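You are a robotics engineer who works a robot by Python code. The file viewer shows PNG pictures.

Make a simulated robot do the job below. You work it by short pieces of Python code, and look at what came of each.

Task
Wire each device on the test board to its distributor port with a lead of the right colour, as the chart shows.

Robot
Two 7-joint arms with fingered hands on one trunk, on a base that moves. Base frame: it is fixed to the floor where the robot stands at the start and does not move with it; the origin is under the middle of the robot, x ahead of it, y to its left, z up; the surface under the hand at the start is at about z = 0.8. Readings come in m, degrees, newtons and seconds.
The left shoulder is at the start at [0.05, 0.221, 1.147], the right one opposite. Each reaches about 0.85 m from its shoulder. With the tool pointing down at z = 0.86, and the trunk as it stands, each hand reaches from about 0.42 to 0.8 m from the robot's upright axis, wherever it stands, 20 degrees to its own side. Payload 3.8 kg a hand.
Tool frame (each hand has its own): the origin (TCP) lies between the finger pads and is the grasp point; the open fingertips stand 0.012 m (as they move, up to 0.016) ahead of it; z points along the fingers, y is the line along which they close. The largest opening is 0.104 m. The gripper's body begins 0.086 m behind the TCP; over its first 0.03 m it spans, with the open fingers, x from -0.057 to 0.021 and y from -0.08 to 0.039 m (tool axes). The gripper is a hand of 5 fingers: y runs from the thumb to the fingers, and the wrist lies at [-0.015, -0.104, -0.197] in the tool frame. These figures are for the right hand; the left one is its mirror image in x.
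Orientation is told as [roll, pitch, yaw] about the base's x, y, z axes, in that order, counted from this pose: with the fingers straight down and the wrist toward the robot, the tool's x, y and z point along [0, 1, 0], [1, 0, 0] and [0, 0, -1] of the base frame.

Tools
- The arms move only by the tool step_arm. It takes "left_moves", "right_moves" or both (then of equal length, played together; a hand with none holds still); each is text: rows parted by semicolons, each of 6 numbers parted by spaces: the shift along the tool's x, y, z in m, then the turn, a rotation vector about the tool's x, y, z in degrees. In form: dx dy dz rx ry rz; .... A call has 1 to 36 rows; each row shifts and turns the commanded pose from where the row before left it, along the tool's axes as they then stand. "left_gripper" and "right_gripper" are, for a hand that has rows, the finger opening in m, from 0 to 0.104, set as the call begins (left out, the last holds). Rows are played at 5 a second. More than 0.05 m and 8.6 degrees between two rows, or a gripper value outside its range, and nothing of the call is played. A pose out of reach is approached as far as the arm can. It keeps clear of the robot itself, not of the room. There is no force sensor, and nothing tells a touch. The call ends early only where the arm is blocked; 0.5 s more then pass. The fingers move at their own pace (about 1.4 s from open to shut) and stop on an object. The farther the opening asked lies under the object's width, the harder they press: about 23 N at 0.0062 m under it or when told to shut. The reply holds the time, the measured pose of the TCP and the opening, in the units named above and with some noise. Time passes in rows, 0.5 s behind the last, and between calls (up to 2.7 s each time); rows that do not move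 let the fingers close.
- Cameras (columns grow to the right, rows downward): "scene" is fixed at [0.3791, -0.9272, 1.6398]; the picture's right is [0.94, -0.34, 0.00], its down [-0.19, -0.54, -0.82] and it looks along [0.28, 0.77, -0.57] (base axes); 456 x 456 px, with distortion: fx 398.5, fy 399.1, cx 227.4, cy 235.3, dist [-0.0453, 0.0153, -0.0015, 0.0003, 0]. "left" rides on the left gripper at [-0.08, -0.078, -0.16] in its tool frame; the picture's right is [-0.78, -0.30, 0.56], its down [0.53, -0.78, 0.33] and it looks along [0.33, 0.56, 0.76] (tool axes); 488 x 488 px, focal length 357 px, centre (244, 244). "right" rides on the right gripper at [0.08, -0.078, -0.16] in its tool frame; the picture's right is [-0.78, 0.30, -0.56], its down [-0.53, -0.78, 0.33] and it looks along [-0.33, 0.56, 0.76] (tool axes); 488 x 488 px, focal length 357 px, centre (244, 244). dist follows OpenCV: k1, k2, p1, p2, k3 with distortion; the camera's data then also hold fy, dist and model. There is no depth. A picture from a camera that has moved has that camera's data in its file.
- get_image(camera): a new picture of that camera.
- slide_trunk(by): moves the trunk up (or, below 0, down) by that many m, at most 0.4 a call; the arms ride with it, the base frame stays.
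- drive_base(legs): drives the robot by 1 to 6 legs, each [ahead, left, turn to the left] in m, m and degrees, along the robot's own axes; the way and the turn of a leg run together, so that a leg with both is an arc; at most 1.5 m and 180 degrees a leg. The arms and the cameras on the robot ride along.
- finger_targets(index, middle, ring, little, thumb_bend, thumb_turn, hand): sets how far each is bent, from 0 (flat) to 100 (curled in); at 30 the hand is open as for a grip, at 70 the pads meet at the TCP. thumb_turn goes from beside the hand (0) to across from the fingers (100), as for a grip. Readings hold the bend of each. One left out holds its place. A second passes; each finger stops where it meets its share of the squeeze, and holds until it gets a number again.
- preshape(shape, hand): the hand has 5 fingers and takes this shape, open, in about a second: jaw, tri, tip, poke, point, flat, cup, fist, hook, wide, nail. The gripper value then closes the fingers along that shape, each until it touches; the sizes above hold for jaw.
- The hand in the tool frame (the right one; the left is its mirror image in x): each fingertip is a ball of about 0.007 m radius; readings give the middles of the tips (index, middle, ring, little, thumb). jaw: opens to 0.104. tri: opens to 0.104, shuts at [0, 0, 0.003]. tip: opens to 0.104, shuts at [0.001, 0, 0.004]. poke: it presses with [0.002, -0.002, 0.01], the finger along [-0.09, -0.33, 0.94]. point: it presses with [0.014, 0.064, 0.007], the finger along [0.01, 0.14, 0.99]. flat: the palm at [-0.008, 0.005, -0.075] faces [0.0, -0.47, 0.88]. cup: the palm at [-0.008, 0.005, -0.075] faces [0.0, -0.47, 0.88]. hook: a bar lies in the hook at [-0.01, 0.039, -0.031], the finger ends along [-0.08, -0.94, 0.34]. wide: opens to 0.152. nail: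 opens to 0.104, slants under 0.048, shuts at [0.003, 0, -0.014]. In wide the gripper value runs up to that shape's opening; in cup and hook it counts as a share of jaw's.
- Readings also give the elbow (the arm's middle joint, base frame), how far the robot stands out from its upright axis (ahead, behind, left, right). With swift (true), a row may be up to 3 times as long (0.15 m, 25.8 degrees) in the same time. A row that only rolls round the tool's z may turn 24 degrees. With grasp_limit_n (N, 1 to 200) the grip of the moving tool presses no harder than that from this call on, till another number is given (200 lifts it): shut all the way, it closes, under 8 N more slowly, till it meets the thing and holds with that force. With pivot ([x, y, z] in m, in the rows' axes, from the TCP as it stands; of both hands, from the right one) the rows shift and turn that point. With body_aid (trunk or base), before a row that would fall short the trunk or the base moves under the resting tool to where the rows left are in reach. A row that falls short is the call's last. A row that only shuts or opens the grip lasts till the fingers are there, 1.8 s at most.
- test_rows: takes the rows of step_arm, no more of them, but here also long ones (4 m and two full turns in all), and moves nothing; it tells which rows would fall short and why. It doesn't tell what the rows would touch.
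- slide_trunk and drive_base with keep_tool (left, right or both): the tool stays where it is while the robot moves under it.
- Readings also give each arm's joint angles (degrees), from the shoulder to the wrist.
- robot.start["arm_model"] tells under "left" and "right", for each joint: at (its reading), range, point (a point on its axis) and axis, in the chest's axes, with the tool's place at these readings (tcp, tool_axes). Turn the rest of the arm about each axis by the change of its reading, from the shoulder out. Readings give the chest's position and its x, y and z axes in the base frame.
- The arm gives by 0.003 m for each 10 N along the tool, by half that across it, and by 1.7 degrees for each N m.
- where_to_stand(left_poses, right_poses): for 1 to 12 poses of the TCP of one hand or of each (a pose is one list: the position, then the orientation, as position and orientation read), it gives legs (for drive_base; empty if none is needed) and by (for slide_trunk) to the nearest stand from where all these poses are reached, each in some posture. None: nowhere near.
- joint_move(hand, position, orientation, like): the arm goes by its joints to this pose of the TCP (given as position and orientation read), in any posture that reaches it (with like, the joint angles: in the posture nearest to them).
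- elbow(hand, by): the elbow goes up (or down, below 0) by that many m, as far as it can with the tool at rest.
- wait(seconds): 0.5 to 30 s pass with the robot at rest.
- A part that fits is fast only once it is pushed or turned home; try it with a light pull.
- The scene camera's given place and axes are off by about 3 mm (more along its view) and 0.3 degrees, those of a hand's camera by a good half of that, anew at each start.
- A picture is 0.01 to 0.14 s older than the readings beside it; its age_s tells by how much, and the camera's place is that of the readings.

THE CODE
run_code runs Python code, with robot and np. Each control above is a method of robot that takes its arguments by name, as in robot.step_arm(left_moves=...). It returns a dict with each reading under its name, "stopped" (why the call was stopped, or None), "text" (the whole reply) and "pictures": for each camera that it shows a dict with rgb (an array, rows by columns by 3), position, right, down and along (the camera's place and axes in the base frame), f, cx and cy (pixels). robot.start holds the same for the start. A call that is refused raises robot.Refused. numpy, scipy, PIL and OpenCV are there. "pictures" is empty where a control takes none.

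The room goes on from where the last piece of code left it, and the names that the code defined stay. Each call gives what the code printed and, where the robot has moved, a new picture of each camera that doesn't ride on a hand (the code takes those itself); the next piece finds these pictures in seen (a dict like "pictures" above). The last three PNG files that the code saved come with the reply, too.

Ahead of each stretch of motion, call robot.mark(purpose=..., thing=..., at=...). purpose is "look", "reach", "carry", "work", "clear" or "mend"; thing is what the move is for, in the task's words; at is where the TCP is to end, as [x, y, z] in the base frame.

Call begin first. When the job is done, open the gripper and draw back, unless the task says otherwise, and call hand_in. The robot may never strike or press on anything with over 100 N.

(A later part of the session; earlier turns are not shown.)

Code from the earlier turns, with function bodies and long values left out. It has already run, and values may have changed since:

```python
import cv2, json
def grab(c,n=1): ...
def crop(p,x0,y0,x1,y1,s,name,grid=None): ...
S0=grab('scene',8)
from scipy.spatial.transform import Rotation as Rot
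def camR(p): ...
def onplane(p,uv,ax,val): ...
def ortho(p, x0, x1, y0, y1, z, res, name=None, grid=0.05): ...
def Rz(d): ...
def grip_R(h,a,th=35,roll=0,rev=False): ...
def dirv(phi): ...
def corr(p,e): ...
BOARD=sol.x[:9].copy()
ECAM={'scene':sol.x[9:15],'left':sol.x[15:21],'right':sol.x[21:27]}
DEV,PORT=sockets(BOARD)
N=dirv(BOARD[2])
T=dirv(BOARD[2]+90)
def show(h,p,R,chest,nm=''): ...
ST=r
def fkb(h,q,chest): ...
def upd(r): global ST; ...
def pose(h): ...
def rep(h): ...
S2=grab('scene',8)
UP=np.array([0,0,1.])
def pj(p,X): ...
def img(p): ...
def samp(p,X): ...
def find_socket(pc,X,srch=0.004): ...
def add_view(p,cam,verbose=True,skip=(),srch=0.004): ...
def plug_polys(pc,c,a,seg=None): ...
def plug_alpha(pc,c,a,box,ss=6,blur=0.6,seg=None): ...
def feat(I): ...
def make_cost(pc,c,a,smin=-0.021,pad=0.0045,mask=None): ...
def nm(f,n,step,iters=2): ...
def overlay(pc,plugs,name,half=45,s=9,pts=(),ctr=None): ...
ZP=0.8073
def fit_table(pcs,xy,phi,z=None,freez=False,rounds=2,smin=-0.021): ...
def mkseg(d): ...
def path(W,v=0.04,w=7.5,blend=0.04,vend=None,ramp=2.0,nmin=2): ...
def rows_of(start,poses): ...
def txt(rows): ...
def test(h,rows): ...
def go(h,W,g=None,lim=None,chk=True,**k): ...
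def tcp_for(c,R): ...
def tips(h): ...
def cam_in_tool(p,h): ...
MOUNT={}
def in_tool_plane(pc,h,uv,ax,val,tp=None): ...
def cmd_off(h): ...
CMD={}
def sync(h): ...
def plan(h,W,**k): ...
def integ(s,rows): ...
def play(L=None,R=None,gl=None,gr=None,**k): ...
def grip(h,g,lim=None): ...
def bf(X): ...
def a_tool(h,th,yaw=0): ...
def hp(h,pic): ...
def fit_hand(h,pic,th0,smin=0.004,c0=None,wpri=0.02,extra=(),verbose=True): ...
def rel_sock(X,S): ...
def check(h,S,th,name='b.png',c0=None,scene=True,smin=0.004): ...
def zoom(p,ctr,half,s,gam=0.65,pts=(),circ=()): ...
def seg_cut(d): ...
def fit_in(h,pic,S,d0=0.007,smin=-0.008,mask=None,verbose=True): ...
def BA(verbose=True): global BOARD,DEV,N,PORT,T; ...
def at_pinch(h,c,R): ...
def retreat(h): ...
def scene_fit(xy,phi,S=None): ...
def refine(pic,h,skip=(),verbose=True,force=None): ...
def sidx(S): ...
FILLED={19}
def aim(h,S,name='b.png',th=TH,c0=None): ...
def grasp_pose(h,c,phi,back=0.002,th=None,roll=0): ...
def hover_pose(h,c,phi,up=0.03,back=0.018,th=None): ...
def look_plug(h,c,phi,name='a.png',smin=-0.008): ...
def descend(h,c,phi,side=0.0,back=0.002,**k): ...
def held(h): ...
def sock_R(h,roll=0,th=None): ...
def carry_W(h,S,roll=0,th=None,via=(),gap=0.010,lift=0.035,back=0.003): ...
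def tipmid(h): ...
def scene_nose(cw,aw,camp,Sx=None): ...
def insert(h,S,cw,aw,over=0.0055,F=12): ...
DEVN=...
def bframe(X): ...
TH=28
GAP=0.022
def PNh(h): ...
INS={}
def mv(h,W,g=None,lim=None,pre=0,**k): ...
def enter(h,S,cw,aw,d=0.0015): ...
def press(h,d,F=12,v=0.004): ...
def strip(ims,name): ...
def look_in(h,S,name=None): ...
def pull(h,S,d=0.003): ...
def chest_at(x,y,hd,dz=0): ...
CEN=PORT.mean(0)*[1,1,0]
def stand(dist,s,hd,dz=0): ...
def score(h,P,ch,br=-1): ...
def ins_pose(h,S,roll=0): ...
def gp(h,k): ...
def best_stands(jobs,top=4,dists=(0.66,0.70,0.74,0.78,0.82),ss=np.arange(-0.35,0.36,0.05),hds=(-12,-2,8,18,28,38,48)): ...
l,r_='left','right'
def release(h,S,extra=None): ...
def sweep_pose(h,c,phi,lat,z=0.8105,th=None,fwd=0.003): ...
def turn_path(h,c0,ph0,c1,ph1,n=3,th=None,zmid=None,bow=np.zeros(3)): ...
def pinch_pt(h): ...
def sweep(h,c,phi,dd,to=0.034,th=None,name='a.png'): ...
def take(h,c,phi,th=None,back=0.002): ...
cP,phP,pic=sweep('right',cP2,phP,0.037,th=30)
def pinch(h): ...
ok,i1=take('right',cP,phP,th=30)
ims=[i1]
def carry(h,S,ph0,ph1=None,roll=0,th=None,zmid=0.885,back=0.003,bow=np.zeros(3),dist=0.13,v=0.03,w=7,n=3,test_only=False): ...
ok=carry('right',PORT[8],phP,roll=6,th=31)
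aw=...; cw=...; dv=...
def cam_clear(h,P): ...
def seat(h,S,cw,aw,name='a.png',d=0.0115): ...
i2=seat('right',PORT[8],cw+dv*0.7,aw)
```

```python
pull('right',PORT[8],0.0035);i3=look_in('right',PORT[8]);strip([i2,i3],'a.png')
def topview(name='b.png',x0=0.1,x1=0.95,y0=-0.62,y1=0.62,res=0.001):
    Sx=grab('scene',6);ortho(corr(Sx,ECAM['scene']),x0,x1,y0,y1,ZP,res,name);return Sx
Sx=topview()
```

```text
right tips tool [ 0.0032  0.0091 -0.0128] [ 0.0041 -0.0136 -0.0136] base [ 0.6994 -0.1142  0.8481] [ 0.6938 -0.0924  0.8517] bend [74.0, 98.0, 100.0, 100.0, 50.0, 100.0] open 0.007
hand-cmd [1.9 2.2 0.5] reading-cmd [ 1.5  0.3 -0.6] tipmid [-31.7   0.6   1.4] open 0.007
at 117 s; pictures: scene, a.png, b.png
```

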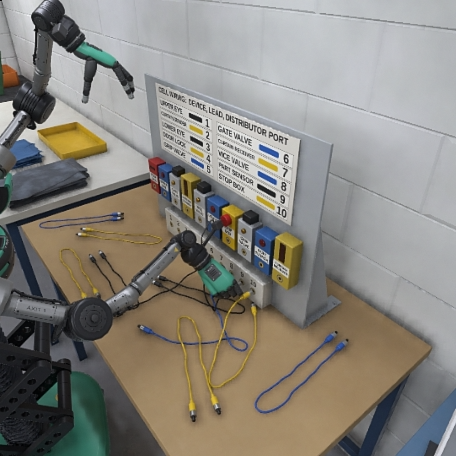

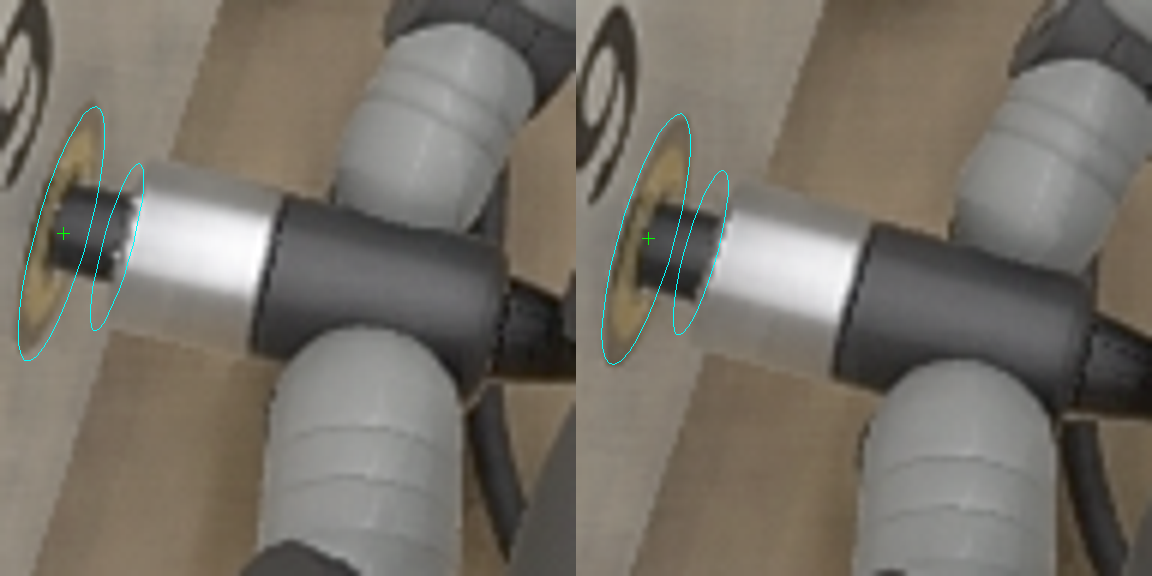

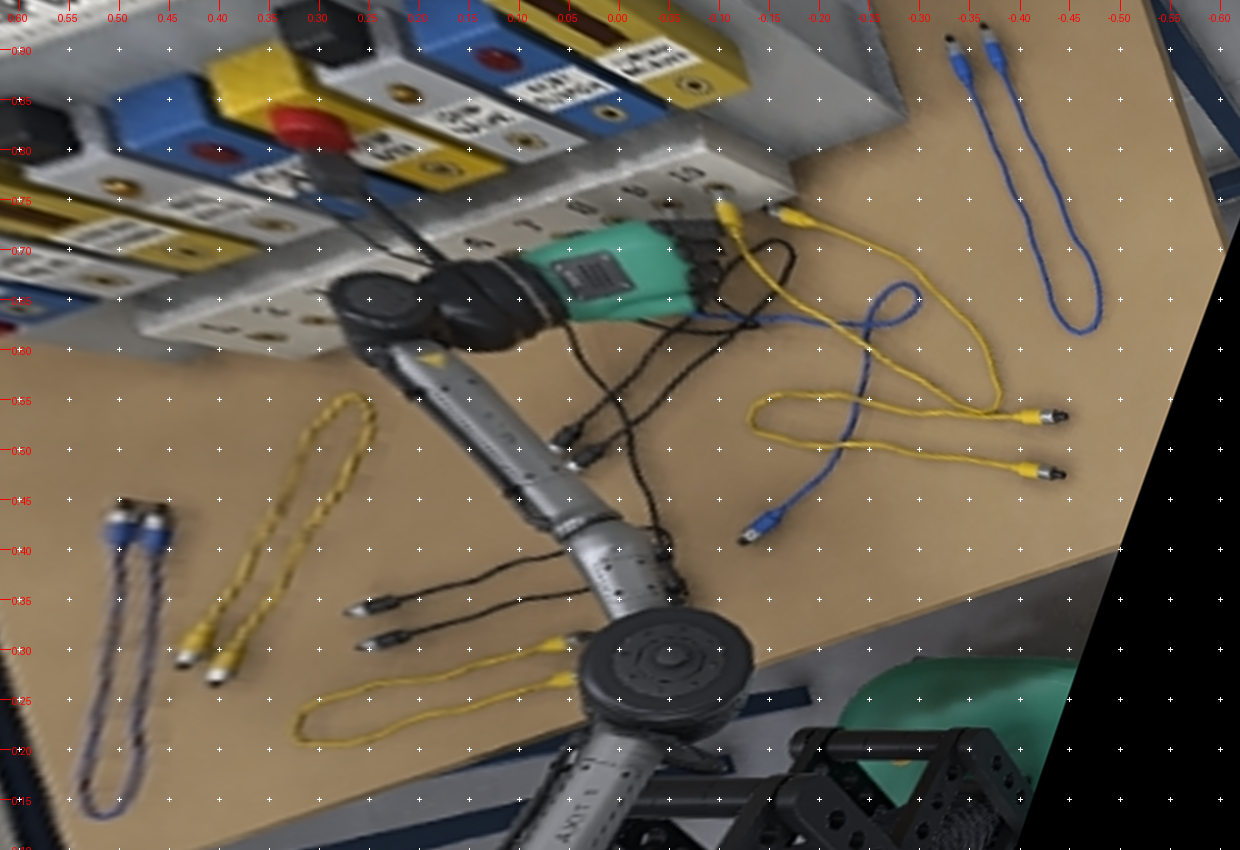

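```python
jobs=[(r_,gp(r_,'K2')),(r_,ins_pose(r_,PORT[2])),(r_,gp(r_,'Y1')),(r_,ins_pose(r_,PORT[1])),(r_,gp(r_,'K1')),(r_,ins_pose(r_,PORT[0]))]
best_stands(jobs,top=10,dists=(0.66,0.69,0.72,0.75,0.78),hds=(8,13,18,23,28,33,38,43),ss=np.arange(-0.31,-0.13,0.03))
for P in jobs: show('right',*P[1],stand(0.70,-0.28,23))
print(ST['stands out'],ST['robot x, y, heading'])
```

```text
17 0.78 -0.31 38 [42, 26, 48, 22, 17, 17]
   15 0.69 -0.31 18 [48, 22, 47, 21, 15, 18]
   15 0.66 -0.28 13 [45, 19, 39, 19, 16, 15]
   15 0.75 -0.31 33 [45, 23, 46, 22, 15, 20]
   15 0.72 -0.28 28 [47, 20, 48, 19, 15, 18]
   15 0.78 -0.28 43 [47, 22, 46, 21, 15, 19]
   15 0.75 -0.25 38 [45, 19, 48, 18, 15, 17]
   15 0.72 -0.31 23 [46, 24, 49, 22, 17, 15]
   15 0.75 -0.28 33 [48, 22, 49, 21, 17, 15]
   15 0.66 -0.25 18 [39, 16, 40, 15, 15, 16]
 right: | br+1 psi -9..129 [  17   13   22   98 -133   85  168] ez 0.87 | br-1 psi -9..123 [ 11  47  -3  98  73 -57   4] ez 0.95
 right: | br+1 psi -9..129 [  72   21  -72   67 -159   99  -36] ez 1.03 | br-1 psi -9..129 [  64   17  -57   67    6 -101  136] ez 1.00
 right: | br+1 psi 15..129 [  51   23  -66   95 -127   50 -146] ez 0.95 | br-1 psi -9..129 [ 51  23 -66  95  53 -50  34] ez 0.95
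 right: | br+1 psi -9..129 [  74   13  -74   60 -159  100  -34] ez 1.04 | br-1 psi -9..129 [  67   10  -60   60    7 -101  139] ez 1.01
 right: | br-1 psi -9..120 [ 24  48 -51 129  13 -60  84] ez 0.95
 right: | br+1 psi -3..129 [  76    3  -76   49 -158   99  -33] ez 1.04 | br-1 psi -3..129 [  70    1  -62   49    7 -100  142] ez 1.02
[0.713, 0.321, 0.466, 0.312] [-0.0003, 0.0009, 0.1]
at 117 s; pictures: none, as the robot has not moved
```

```python
Sc=corr(S2,ECAM['scene'])
for z in (0.25,0.35,0.45): print(z,onplane(Sc,[(72,371),(90,373),(103,388),(108,450)],2,z)[:,:2].round(2).tolist())
def base(): return np.array(ST['robot x, y, heading'])
def stand_xy(dist,s,hd): p=CEN-N*dist-T*s;return np.array([p[0],p[1],hd])
def to_before(P,B1,B0=None):
    """pose that, held now, becomes P after the base has gone to B1"""
    B0=base() if B0 is None else B0;M=Rz(B0[2]-B1[2]);return np.r_[B0[:2],0]+M@(P[0]-np.r_[B1[:2],0]),M@P[1]
def drive(B1):
    B0=base();d=Rz(-B0[2])@np.r_[B1[:2]-B0[:2],0];a=np.radians(B1[2]-B0[2])
    if abs(a)>1e-3:
        M=np.array([[np.sin(a),np.cos(a)-1],[1-np.cos(a),np.sin(a)]])/a;d=np.r_[np.linalg.solve(M,d[:2]),0]
    r=upd(robot.drive_base(legs=[[float(d[0]),float(d[1]),float(B1[2]-B0[2])]]))
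    print('base',base(),'wanted',B1,'t',ST['clock'])
    for h in ('left','right'): sync(h)
BL=stand_xy(0.715,-0.275,23);print(BL)
cP,phP,v=scene_fit((0.495,0.035),120,S0);cQ,phQ,v2=scene_fit((0.517,0.06),120,S0);print(cP,phP,v,cQ,phQ,v2)
dd=(cQ-cP)@dirv(phP-90);print(dd)
release('right',PORT[8])
Hp=sweep_pose('right',cP,phP,dd/2,z=0.90);Hb=to_before(Hp,BL)
robot.mark(purpose='reach',thing='second black lead, first plug',at=grasp_pose('right',cP,phP)[0].tolist())
go('right',[at_pinch('right',pinch_pt('right')-N*0.07+UP*0.02,grip_R('right',dirv(35),th=TH)),Hb],g=0.102,v=0.045,w=8.3,blend=0.05)
drive(BL);rep('right');rep('left')
Sx=topview()
```

```text
0.25 [[0.12, 0.25], [0.19, 0.22], [0.24, 0.13], [0.23, -0.13]]
0.35 [[0.14, 0.17], [0.21, 0.14], [0.25, 0.05], [0.24, -0.19]]
0.45 [[0.16, 0.08], [0.22, 0.05], [0.26, -0.02], [0.25, -0.24]]
[-0.0941  0.1084 23.    ]
[0.4976 0.0354 0.8073] 119.96721530975749 1.8840611480895 [0.5196 0.0616 0.8073] 119.88154189747804 2.10082634034489
0.032077729753556876
test right 14 every row is in reach
err [-0.4  0.1  0.2] 0.1
right p [0.4752, -0.3, 0.9068] o [28.1, 4.0, 7.1] open 0.0945 q [19.0, 85.7, -19.2, 110.4, 101.4, -45.1, 16.9] elbow [0.0817, -0.5103, 1.1194] t 123.1
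base [-0.0899  0.1052 22.7   ] wanted [-0.0941  0.1084 23.    ] t 125.5
right p [0.463, 0.0133, 0.9066] o [28.1, 4.1, 29.7] open 0.0945 q [19.1, 85.6, -19.2, 110.4, 101.2, -45.2, 17.0] elbow [0.1824, -0.3304, 1.1189] t 125.5
left p [0.2463, 0.4436, 1.3471] o [0.0, 0.0, 22.8] open 0.1035 q [133.7, 39.9, -63.7, 86.6, 87.2, -115.2, 45.9] elbow [-0.0227, 0.5562, 1.2988] t 125.5
at 128 s; pictures: scene, b.png
```

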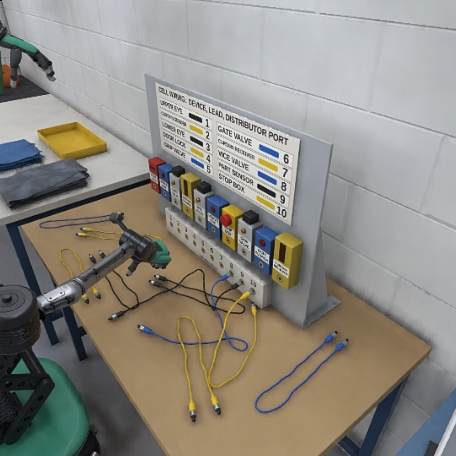

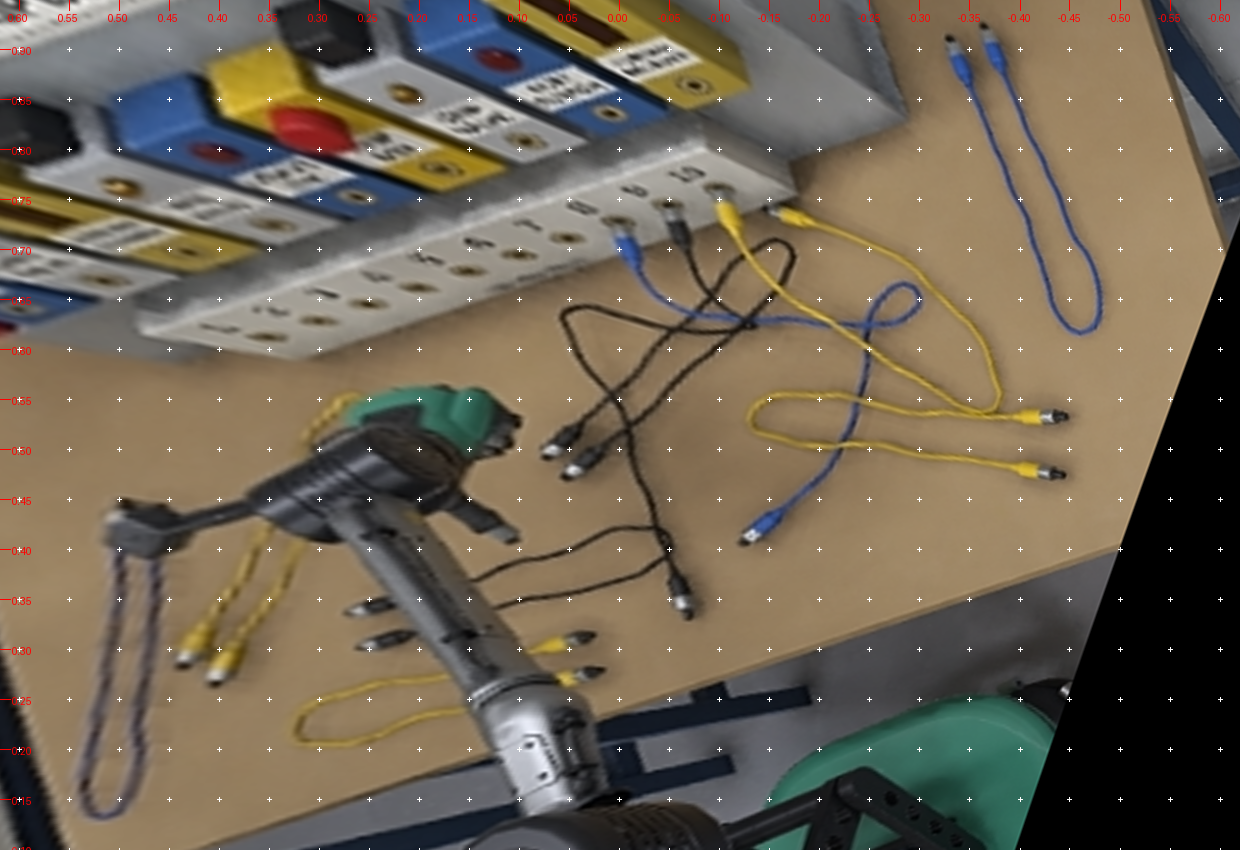

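```python
tips('right')
pic=grab('right',2);pc,o=refine(pic,'right',skip=FILLED)
pc=corr(pic,ECAM['right'])
ortho(pc,0.42,0.62,-0.08,0.12,ZP,0.00025,'a.png',0.02)
crop(pic,0,0,488,488,2,'b.png');
```

```text
right tips tool [0.     0.0546 0.0035] [-0.0001 -0.058   0.002 ] base [0.5093 0.0416 0.8996] [ 0.4122 -0.0147  0.9089] bend [32.0, 93.0, 95.0, 96.0, 35.0, 97.0] open 0.0945
sockets [5] cam fix [-0.6  1.3  1.1  1.3  1.  -0.2] res [[-0.1, 0.1]]
at 131 s; pictures: a.png, b.png
```

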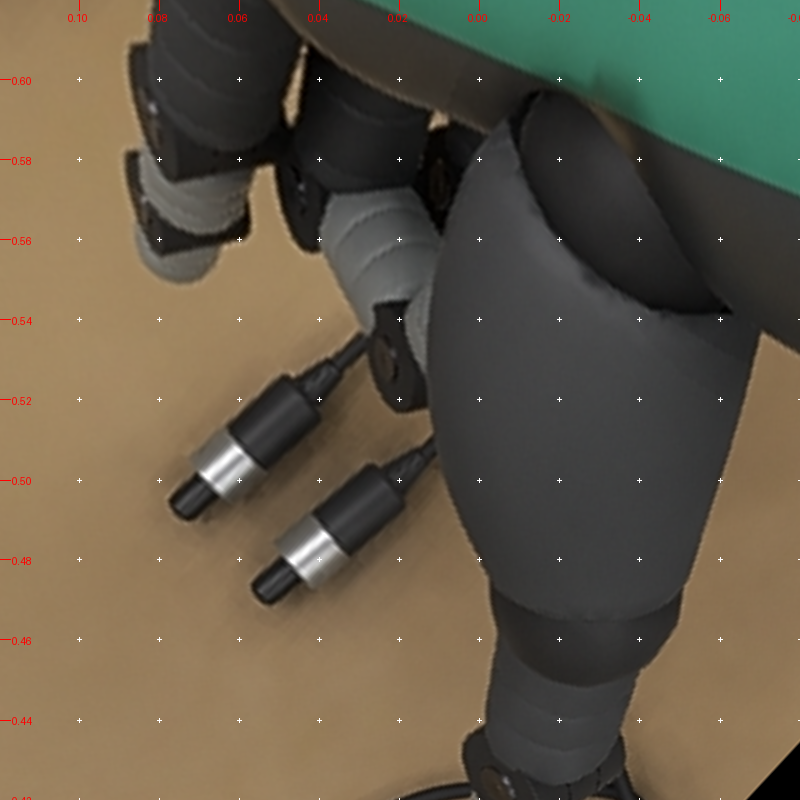

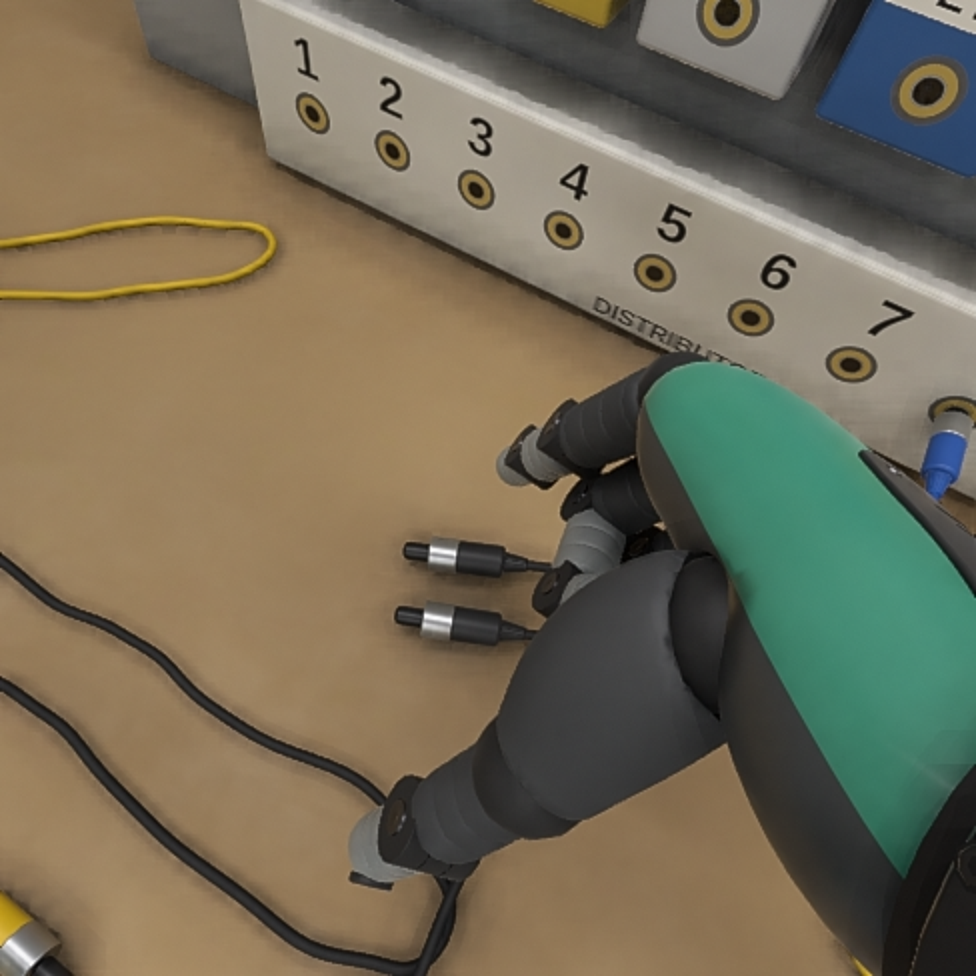

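```python
add_view(pic,'right',skip=FILLED);BA()
pc=corr(pic,ECAM['right'])
cP,phP,pic=look_plug('right',np.array([0.4925,0.030,ZP]),128,smin=-0.015,name='c.png');cQ,phQ,v2=fit_table([pc],(0.5145,0.0515),128)
dd=(cQ-fit_table([pc],cP[:2],phP)[0])@dirv(phP-90);print(dd,phQ)
IDX=np.array([0,0.0555,0.003])
def sweep(h,c,phi,dd,to=0.035,th=None,name='a.png'):
    l0=min(dd/2-0.0007,0.018);W=[]
    if CMD[h][0][2]>0.87: W=[sweep_pose(h,c,phi,l0,z=0.845,th=th)]
    mv(h,W+[sweep_pose(h,c,phi,l0,z=0.826,th=th),sweep_pose(h,c,phi,l0,z=0.8105,th=th),sweep_pose(h,c,phi,to,z=0.8105,th=th)],v=0.014,blend=0.004,ramp=1.3)
    print('reading-cmd',np.round((pose(h)[0]-CMD[h][0])*1e3,1))
    return look_plug(h,c,phi,name=name,smin=-0.012)
cP,phP,pic=sweep('right',cP,phP,dd,th=26)
```

```text
D6 [-0.02  2.61] 102 4.8 True | P1 [-0.34  2.93] 94 4.7 True | P2 [-0.28  2.93] 97 4.9 True | P3 [-0.18  2.92] 98 3.7 True | P4 [-0.13  2.93] 98 3.5 True | P5 [-0.05  2.87] 88 3.6 True | P6 [0.04 2.92] 89 3.4 True | P7 [0.13 2.87] 92 3.2 True | 
board [ 0.6712  0.0727 18.3519  0.8499  0.9648 -0.      0.      0.05    0.072 ] rms 0.55 sd [0.0006 0.0005 0.0904 0.0014 0.0014]
scene [ 0.2 -4.4  2.   0.9 -1.8 -1.4] left [-0.4  0.8  1.9 -0.9  0.2  0.5] right [ 1.2  0.8 -0.1  2.5  1.  -1.2] 
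plug [0.4923 0.0292 0.8073] 131.2 cost 3.1 moved [-0.2 -0.8  0. ] 3.2 cmd-hand [-1.4  1.1 -1.5]
0.03015420472063741 132.3510237642294
reading-cmd [ 0.4 -0.9 -1.2]
plug [0.4918 0.0276 0.8073] 132.2 cost 3.5 moved [ 1.  -2.8  0. ] 1.1 cmd-hand [-1.8  3.1  0.5]
at 138 s; pictures: scene, c.png, a.png
```

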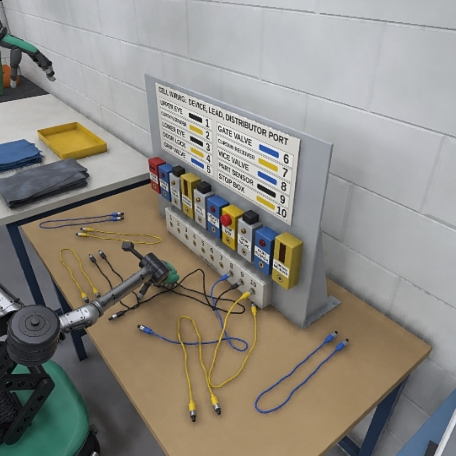

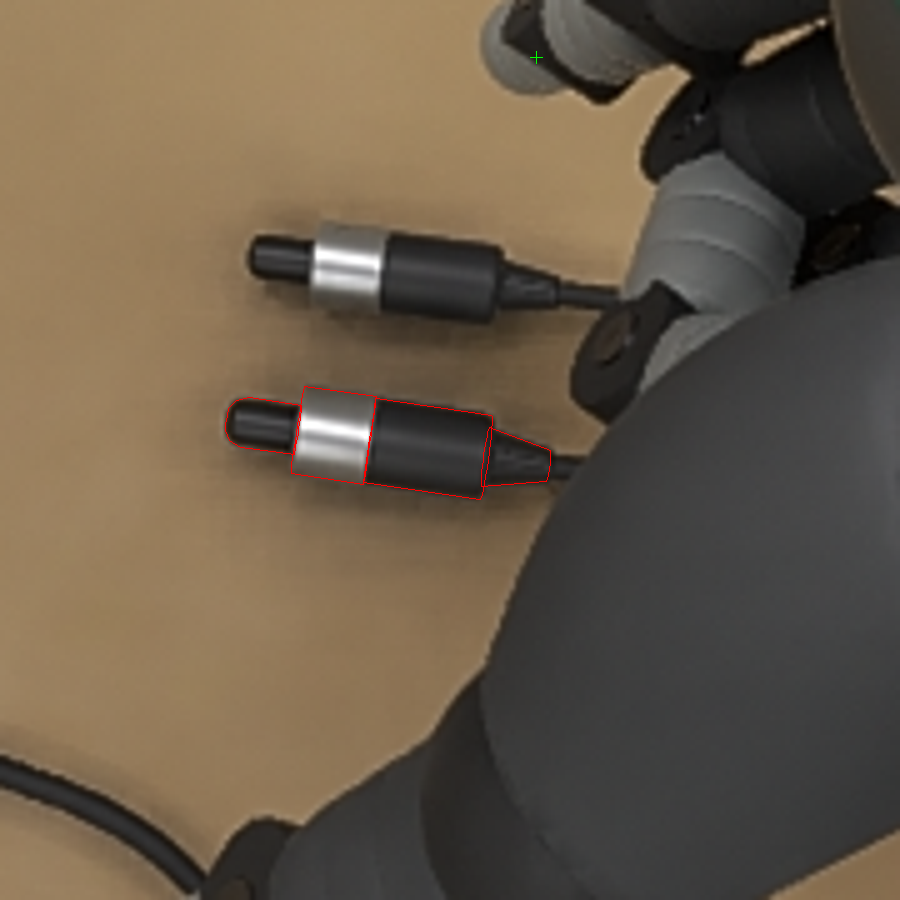

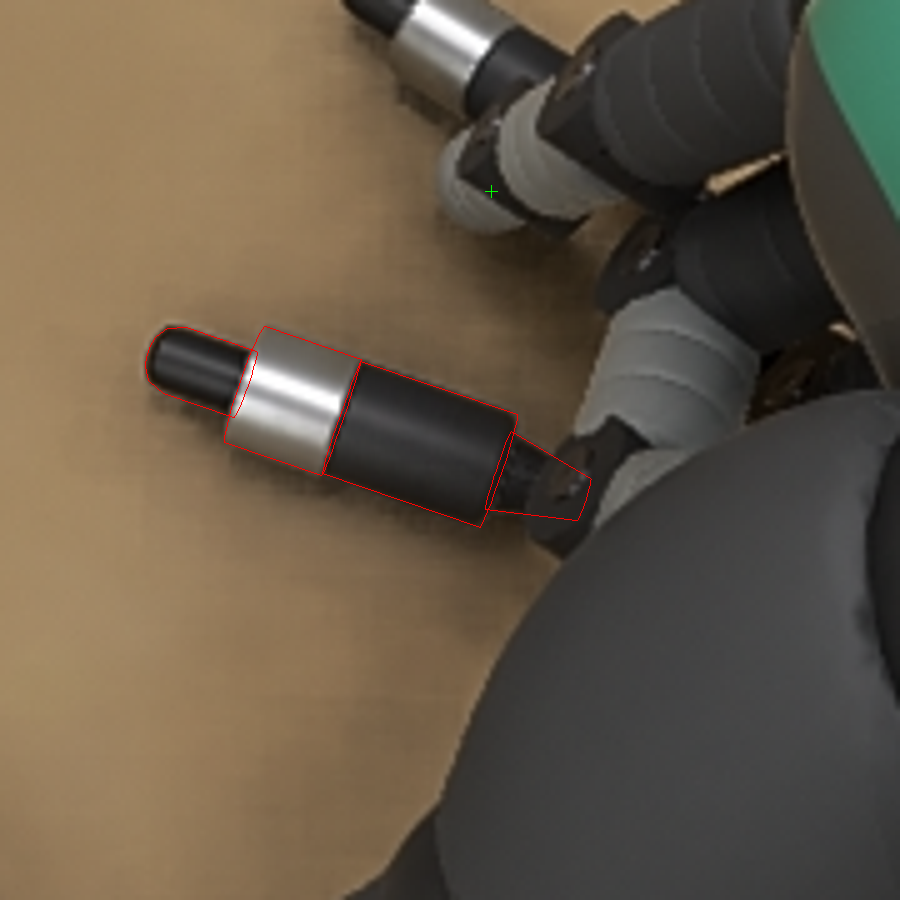

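```python
def take(h,c,phi,th=None,back=0.0015):
    p,R=grasp_pose(h,c,phi,back=back,th=th);z0=CMD[h][0][2]
    top=np.r_[p[:2],max(z0+0.006,p[2]+0.026)]
    mv(h,[(top,R),(p,R)],g=GAP,lim=10,v=0.009,blend=0.008,ramp=1.3)
    return at_table(h)
def at_table(h):
    tips(h);pic=grab(h,1);ph,Rh=hp(h,pic);z=0.5*((ph+Rh@PNh(h))[2]+(pose(h)[0]+Rh@PNh(h))[2]);print('pinch height',round(z,4))
    return z<0.8102,zoom(corr(pic,ECAM[h]),ph+Rh@PNh(h),80,4,gam=0.8)
def finish_pick(h,ok,i1):
    ims=[i1]
    if ok: ok,i2=pinch(h);ims.append(i2)
    strip(ims,'a.png');print('picked',ok);return ok
def aim2(h,S,th):
    cw,aw,pic=aim(h,S,th=th,c0=[2,0,0,0,0],name='c.png');dv=scene_nose(cw,aw,pic['position']);return cw,aw,pic,dv
ok=finish_pick('right',*take('right',cP,phP,th=26))
if ok: ok=carry('right',PORT[2],phP,th=27,zmid=0.875,dist=0.11,n=2)
if ok: cw,aw,pic,dv=aim2('right',PORT[2],26)
```

```text
right tips tool [ 0.0036  0.0116 -0.0173] [ 0.002  -0.0169 -0.0163] base [0.5006 0.0373 0.8104] [0.4803 0.0173 0.8087] bend [75.0, 96.0, 97.0, 99.0, 50.0, 100.0] open 0.0213
pinch height 0.8077
right tips tool [ 0.0035  0.0109 -0.0129] [ 0.0029 -0.0151 -0.0148] base [0.4998 0.0387 0.8078] [0.4815 0.0202 0.8091] bend [74.0, 93.0, 95.0, 96.0, 50.0, 100.0] open 0.0113
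picked True
test right 22 every row is in reach
err [-0.9 -1.   0.5] 0.11
right p [0.5903, 0.176, 0.8361] o [26.9, 0.0, -71.6] open 0.009 q [55.3, 9.2, -40.3, 67.6, -10.9, -102.3, 126.4] elbow [0.261, -0.0142, 0.9648] t 149.2
right tips tool [ 0.0039  0.0115 -0.0122] [ 0.0038 -0.0139 -0.015 ] base [0.592  0.1644 0.8487] [0.5827 0.1881 0.8512] bend [74.0, 99.0, 100.0, 100.0, 50.0, 100.0] open 0.009
sockets [11, 12, 13, 14, 15, 16] cam fix [ 0.2 -0.1 -0.4 -0.7  0.3  1.1] res [[0.1, 0.1], [-0.1, 0.2], [0.1, -0.0], [-0.0, -0.1], [-0.0, -0.1], [-0.1, 0.0]]
in hand: along,lat,up,pitch,yaw [ 0.08  0.17 -0.83 -3.67 -5.64] cost 7.06 nose tool [ 0.0344 -0.0039 -0.0004]
target seen True nose rel (n,left,up) [-12.2   4.7   1.9] axis left,up [5.7 4.5] hand-cmd [0.4 1.5 0.3]
scene: blob off px [-0.04 -0.05] -> along ray mm -0.21 J 0.28
at 151 s; pictures: scene, a.png, c.png
```

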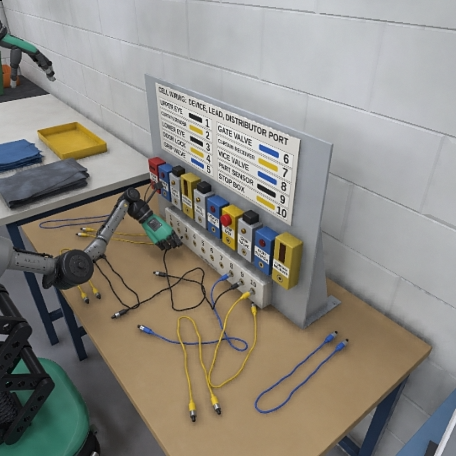

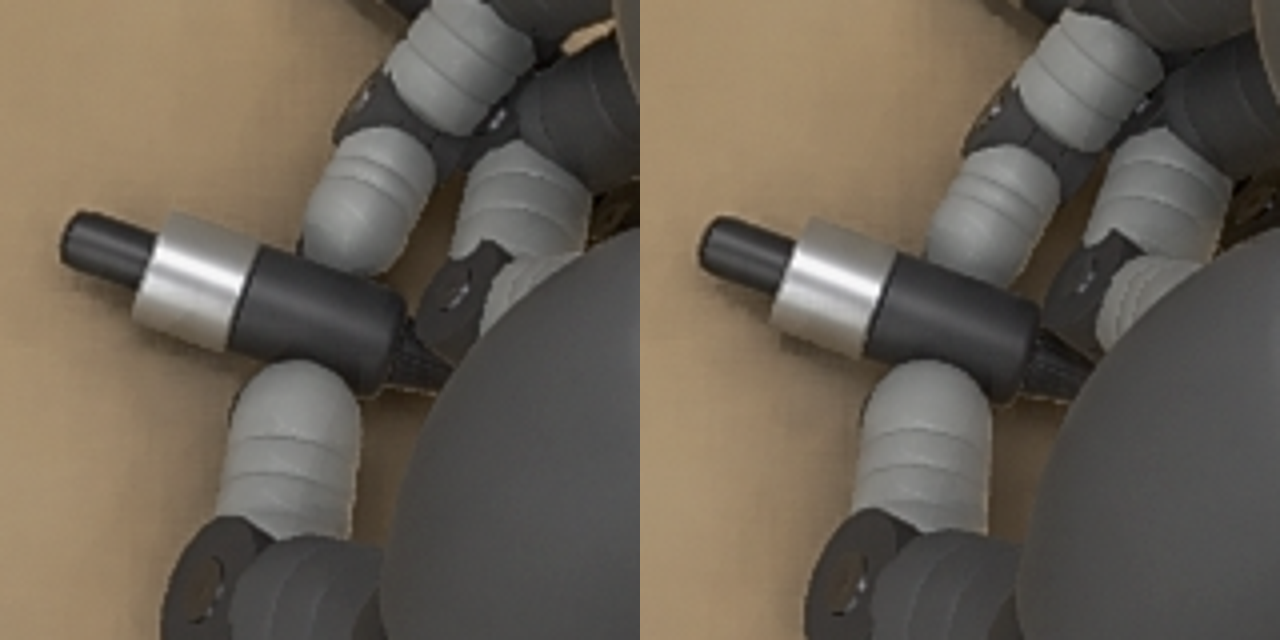

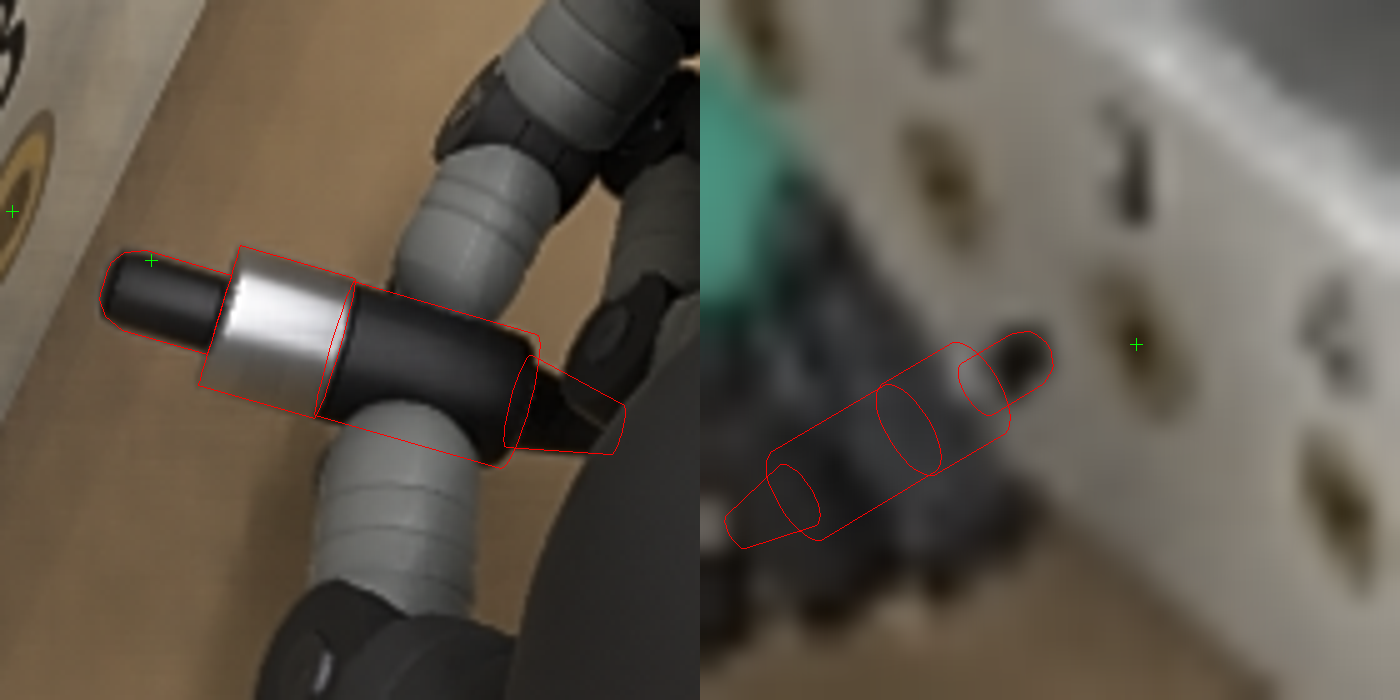

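```python
def enter(h,S,cw,aw,d=0.0015):
    robot.mark(purpose='work',thing='plug into '+('port %d'%(sidx(S)-9) if sidx(S)>9 else DEVN[sidx(S)].lower()),at=(S-N*0.03).tolist())
    p,R=CMD[h];nose=cw+aw*0.034;rv=np.cross(aw,N)
    for k in (0.7,0.6,0.5,0.4,0.3,0.2,0.1,0.0):
        dR=Rot.from_rotvec(rv*k).as_matrix();a2=dR@aw;res=(a2-N*(a2@N))*0.030
        f=lambda d,dR=dR,res=res:(S+N*d+dR@(p-nose)+res*np.clip((d-0.0015)/0.005,0,1)*0.8,dR@R)
        cc_=cam_clear(h,f(0.0095));need=0.019 if abs(cc_[1]-0.108)<0.04 else 0.008
        if sidx(S)<10 or -cc_[0]>=need:break
    INS[h]=f;print('turn share',k,'camera at seat',cc_)
    gap=-(nose-S)@N
    mv(h,[f(-min(gap*0.5,0.004)),f(d)],v=0.005,blend=0.003,ramp=1)
def press(h,d,F=11,v=0.004):
    mv(h,[INS[h](0.0065),INS[h](d)],g=0.0,lim=F,pre=1,v=v,ramp=1,blend=0.001);tips(h)
def pull(h,S,d=0.0035):
    p,R=INS[h](0.007);mv(h,[(p+N*(d-0.007),R)],g=0.0,lim=3,v=0.003,ramp=1);tips(h)
def seat(h,S,cw,aw,name='a.png',d=0.0115):
    enter(h,S,cw,aw);i1=look_in(h,S)
    press(h,d);i2=look_in(h,S)
    strip([i1,i2],name);return i2
i2=seat('right',PORT[2],cw+dv*0.7,aw)
```

```text
turn share 0.0 camera at seat [-0.008  -0.194   1.0216]
hand-cmd [0.8 0.4 0.3] reading-cmd [ 0.  -0.6  0.2] tipmid [-32.3  -4.4  -1.8] open 0.009
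right tips tool [ 0.0049  0.0103 -0.0136] [ 0.0021 -0.013  -0.0161] base [0.6121 0.1711 0.8504] [0.6013 0.192  0.8514] bend [74.0, 100.0, 100.0, 100.0, 50.0, 100.0] open 0.0084
hand-cmd [-2.6  1.4  0.1] reading-cmd [-4.   0.5  0.7] tipmid [-25.8  -0.9   0.2] open 0.0084
at 155 s; pictures: scene, a.png
```

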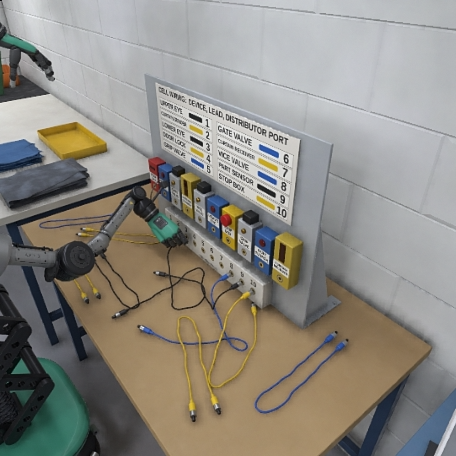

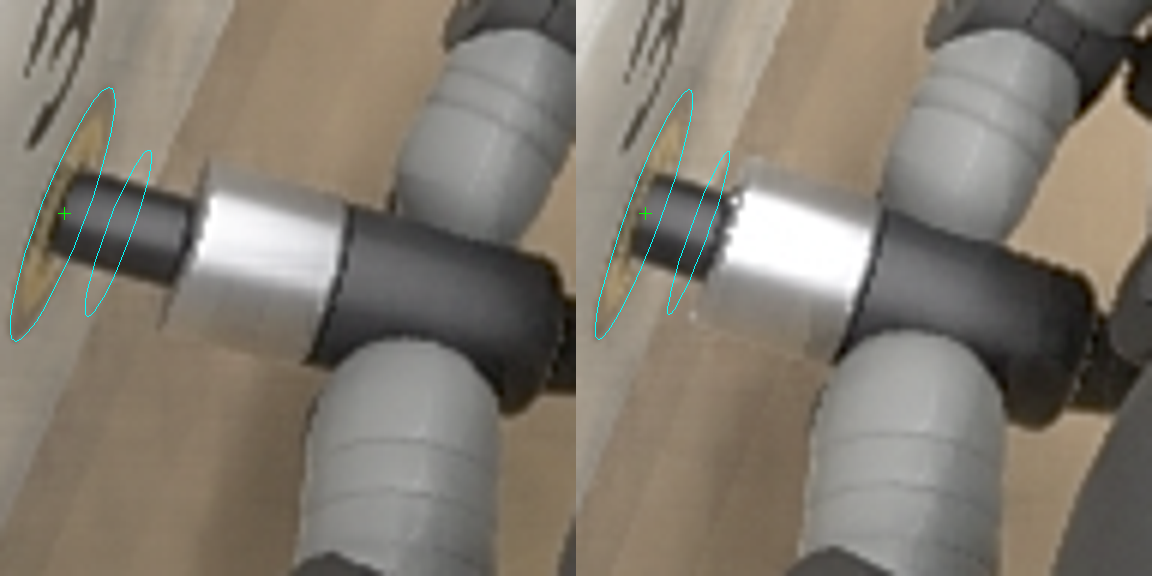

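```python
def fit_seat(h,S,pic=None,d0=0.0065,name=None,scene=False):
    pic=pic or grab(h,3);pc,o=refine(pic,h,skip=FILLED|{sidx(S)},verbose=False);pc0=corr(pic,ECAM[h]);p,R=hp(h,pic)
    M=camR(pc).T@camR(pc0);p=pc['position']+M@(p-pc0['position'])
    def mk(x):
        a=N+T*np.radians(x[1])+UP*np.radians(x[2]);a/=np.linalg.norm(a);d=d0+x[0]*1e-3
        return S+T*x[3]*1e-3-a*(0.034-d),a,d
    c,a,d=mk(np.zeros(4));F=np.array(ST[h+'_fingertips']);m=np.ones(pic['rgb'].shape[:2],np.uint8)
    for f,rr in ((F[4],19),(F[0],13)):
        u=pj(pc,p+R@f)[0];cv2.circle(m,(int(u[0]),int(u[1])),rr,0,-1)
    k=make_cost(pc,c,a,-0.008,pad=0.003,mask=m)
    def f(x):
        c,a,d=mk(x);return k(c,a,seg_cut(d))+0.02*((x[3]/0.5)**2+(x[1]/6)**2+(x[2]/6)**2)
    x,v=nm(f,4,[1.5,3,3,.5]);c,a,d=mk(x)
    print('depth',round(d*1e3,1),'yaw,pitch',np.round(x[1:3],1),'lat',round(x[3],1),'cost',round(v,1),'tipmid-centre',rel_sock(p+R@tipmid(h),c),'nsock',len(o))
    if name: overlay(pc,[(c,a)],name,half=45,s=9,pts=[S])
    return c,a,d
c,a,d=fit_seat('right',PORT[2],name='a.png')
Sx=grab('scene',8);overlay(corr(Sx,ECAM['scene']),[(c,a)],'b.png',half=30,s=14,pts=[PORT[2]]);
```

```text
depth 4.9 yaw,pitch [1.9 2.4] lat -0.1 cost 6.8 tipmid-centre [3.3 0.2 1.5] nsock 2
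at 156 s; pictures: a.png, b.png
```

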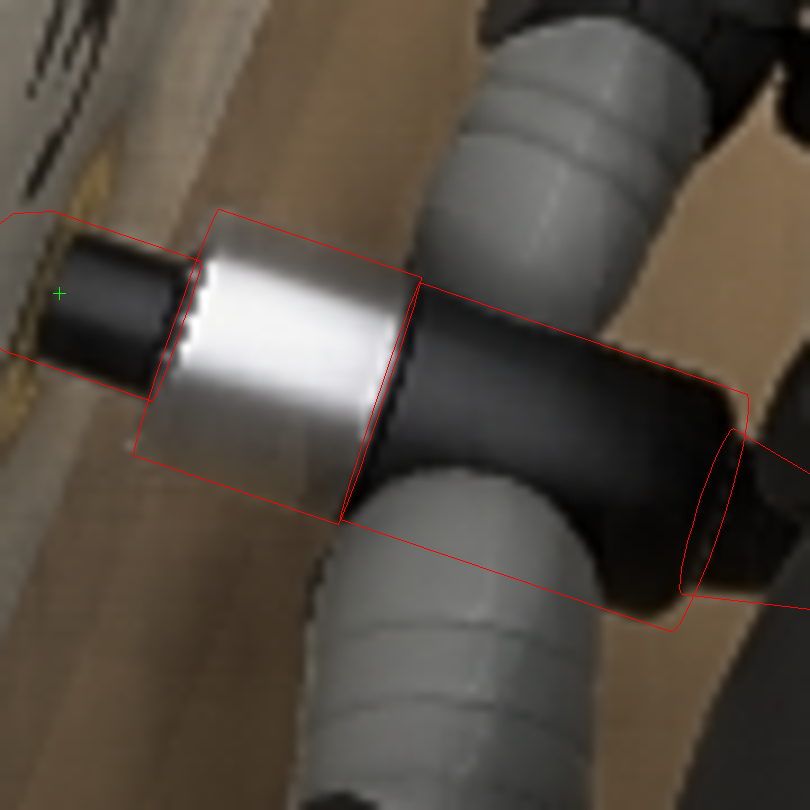

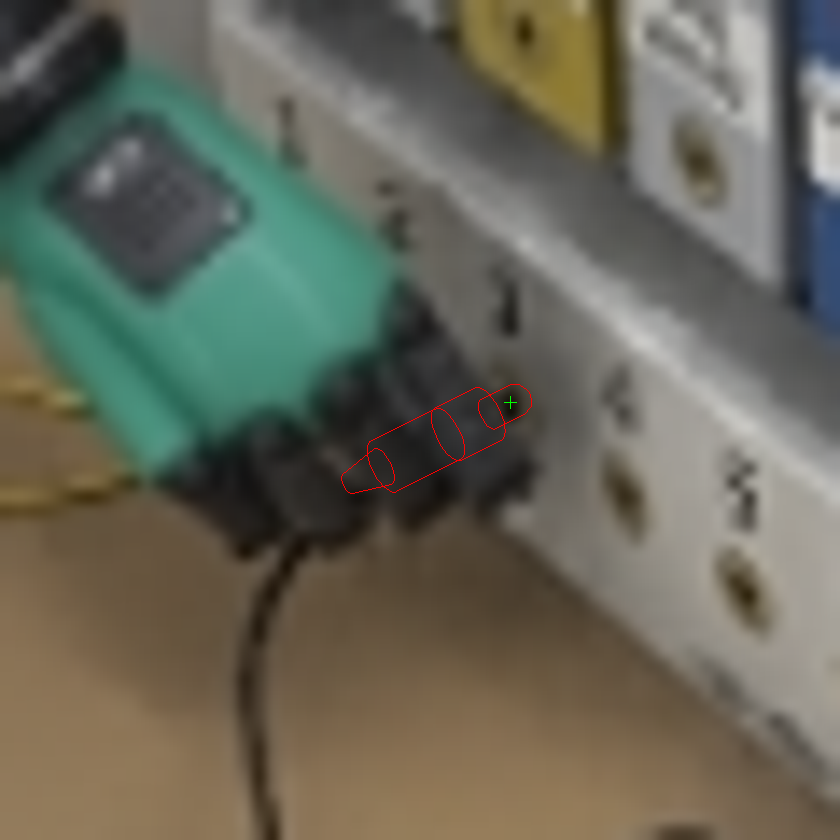

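```python
p,R=CMD['right']
mv('right',[(p+T*0.001+UP*0.001,R),(p+T*0.0008+UP*0.0008+N*0.002,R)],g=0.0,lim=15,v=0.0012,ramp=1,blend=0.0003);tips('right')
i3=look_in('right',PORT[2]);c,a,d=fit_seat('right',PORT[2]);strip([i2,i3],'a.png')
```

```text
right tips tool [ 0.0036  0.0106 -0.0133] [ 0.0021 -0.013  -0.0161] base [0.6126 0.1729 0.8491] [0.6026 0.1944 0.8509] bend [74.0, 100.0, 100.0, 100.0, 50.0, 100.0] open 0.0084
no sockets seen
hand-cmd [-3.2  1.3  0.4] reading-cmd [-3.9  1.5 -0.6] tipmid [-24.6  -0.3   1.1] open 0.0084
no sockets seen
depth 6.1 yaw,pitch [1.5 3. ] lat -0.3 cost 7.5 tipmid-centre [3.3 0.7 2.5] nsock 0
at 157 s; pictures: scene, a.png
```

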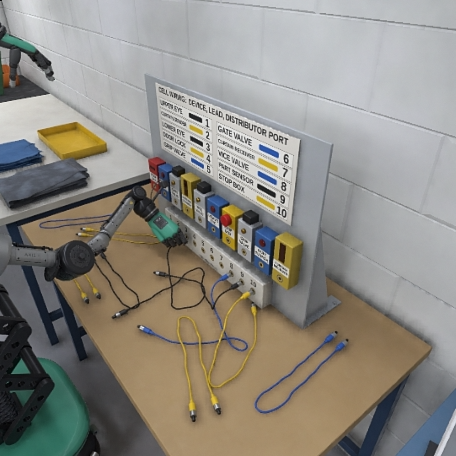

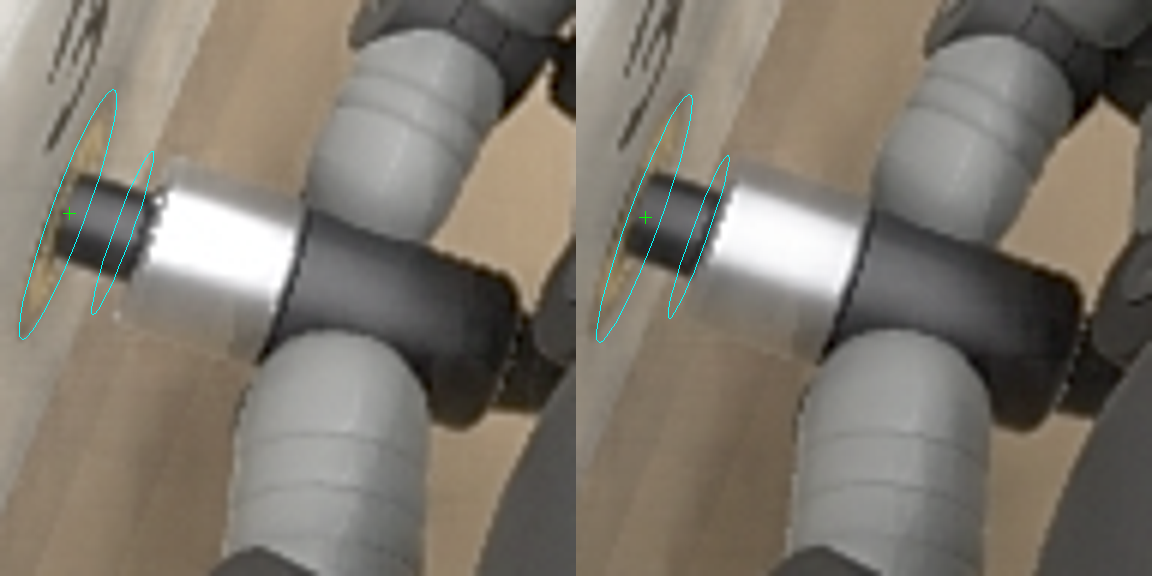

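```python
p,R=CMD['right']
mv('right',[(p-N*0.0085,R)],g=0.0,lim=3,v=0.003,ramp=1);tips('right')
i4=look_in('right',PORT[2]);c,a,d=fit_seat('right',PORT[2]);strip([i3,i4],'a.png')
```

```text
right tips tool [ 0.0032  0.0107 -0.0138] [ 0.0051 -0.0138 -0.0154] base [0.6095 0.1701 0.851 ] [0.6026 0.1936 0.8532] bend [74.0, 98.0, 100.0, 100.0, 50.0, 100.0] open 0.0087
hand-cmd [ 1.6  0.7 -0.2] reading-cmd [ 1.3 -0.   1. ] tipmid [-27.7  -0.8   0.7] open 0.0087
depth 5.3 yaw,pitch [1.1 1.6] lat -0.1 cost 7.4 tipmid-centre [ 1.  -0.3  1.6] nsock 4
at 160 s; pictures: scene, a.png
```

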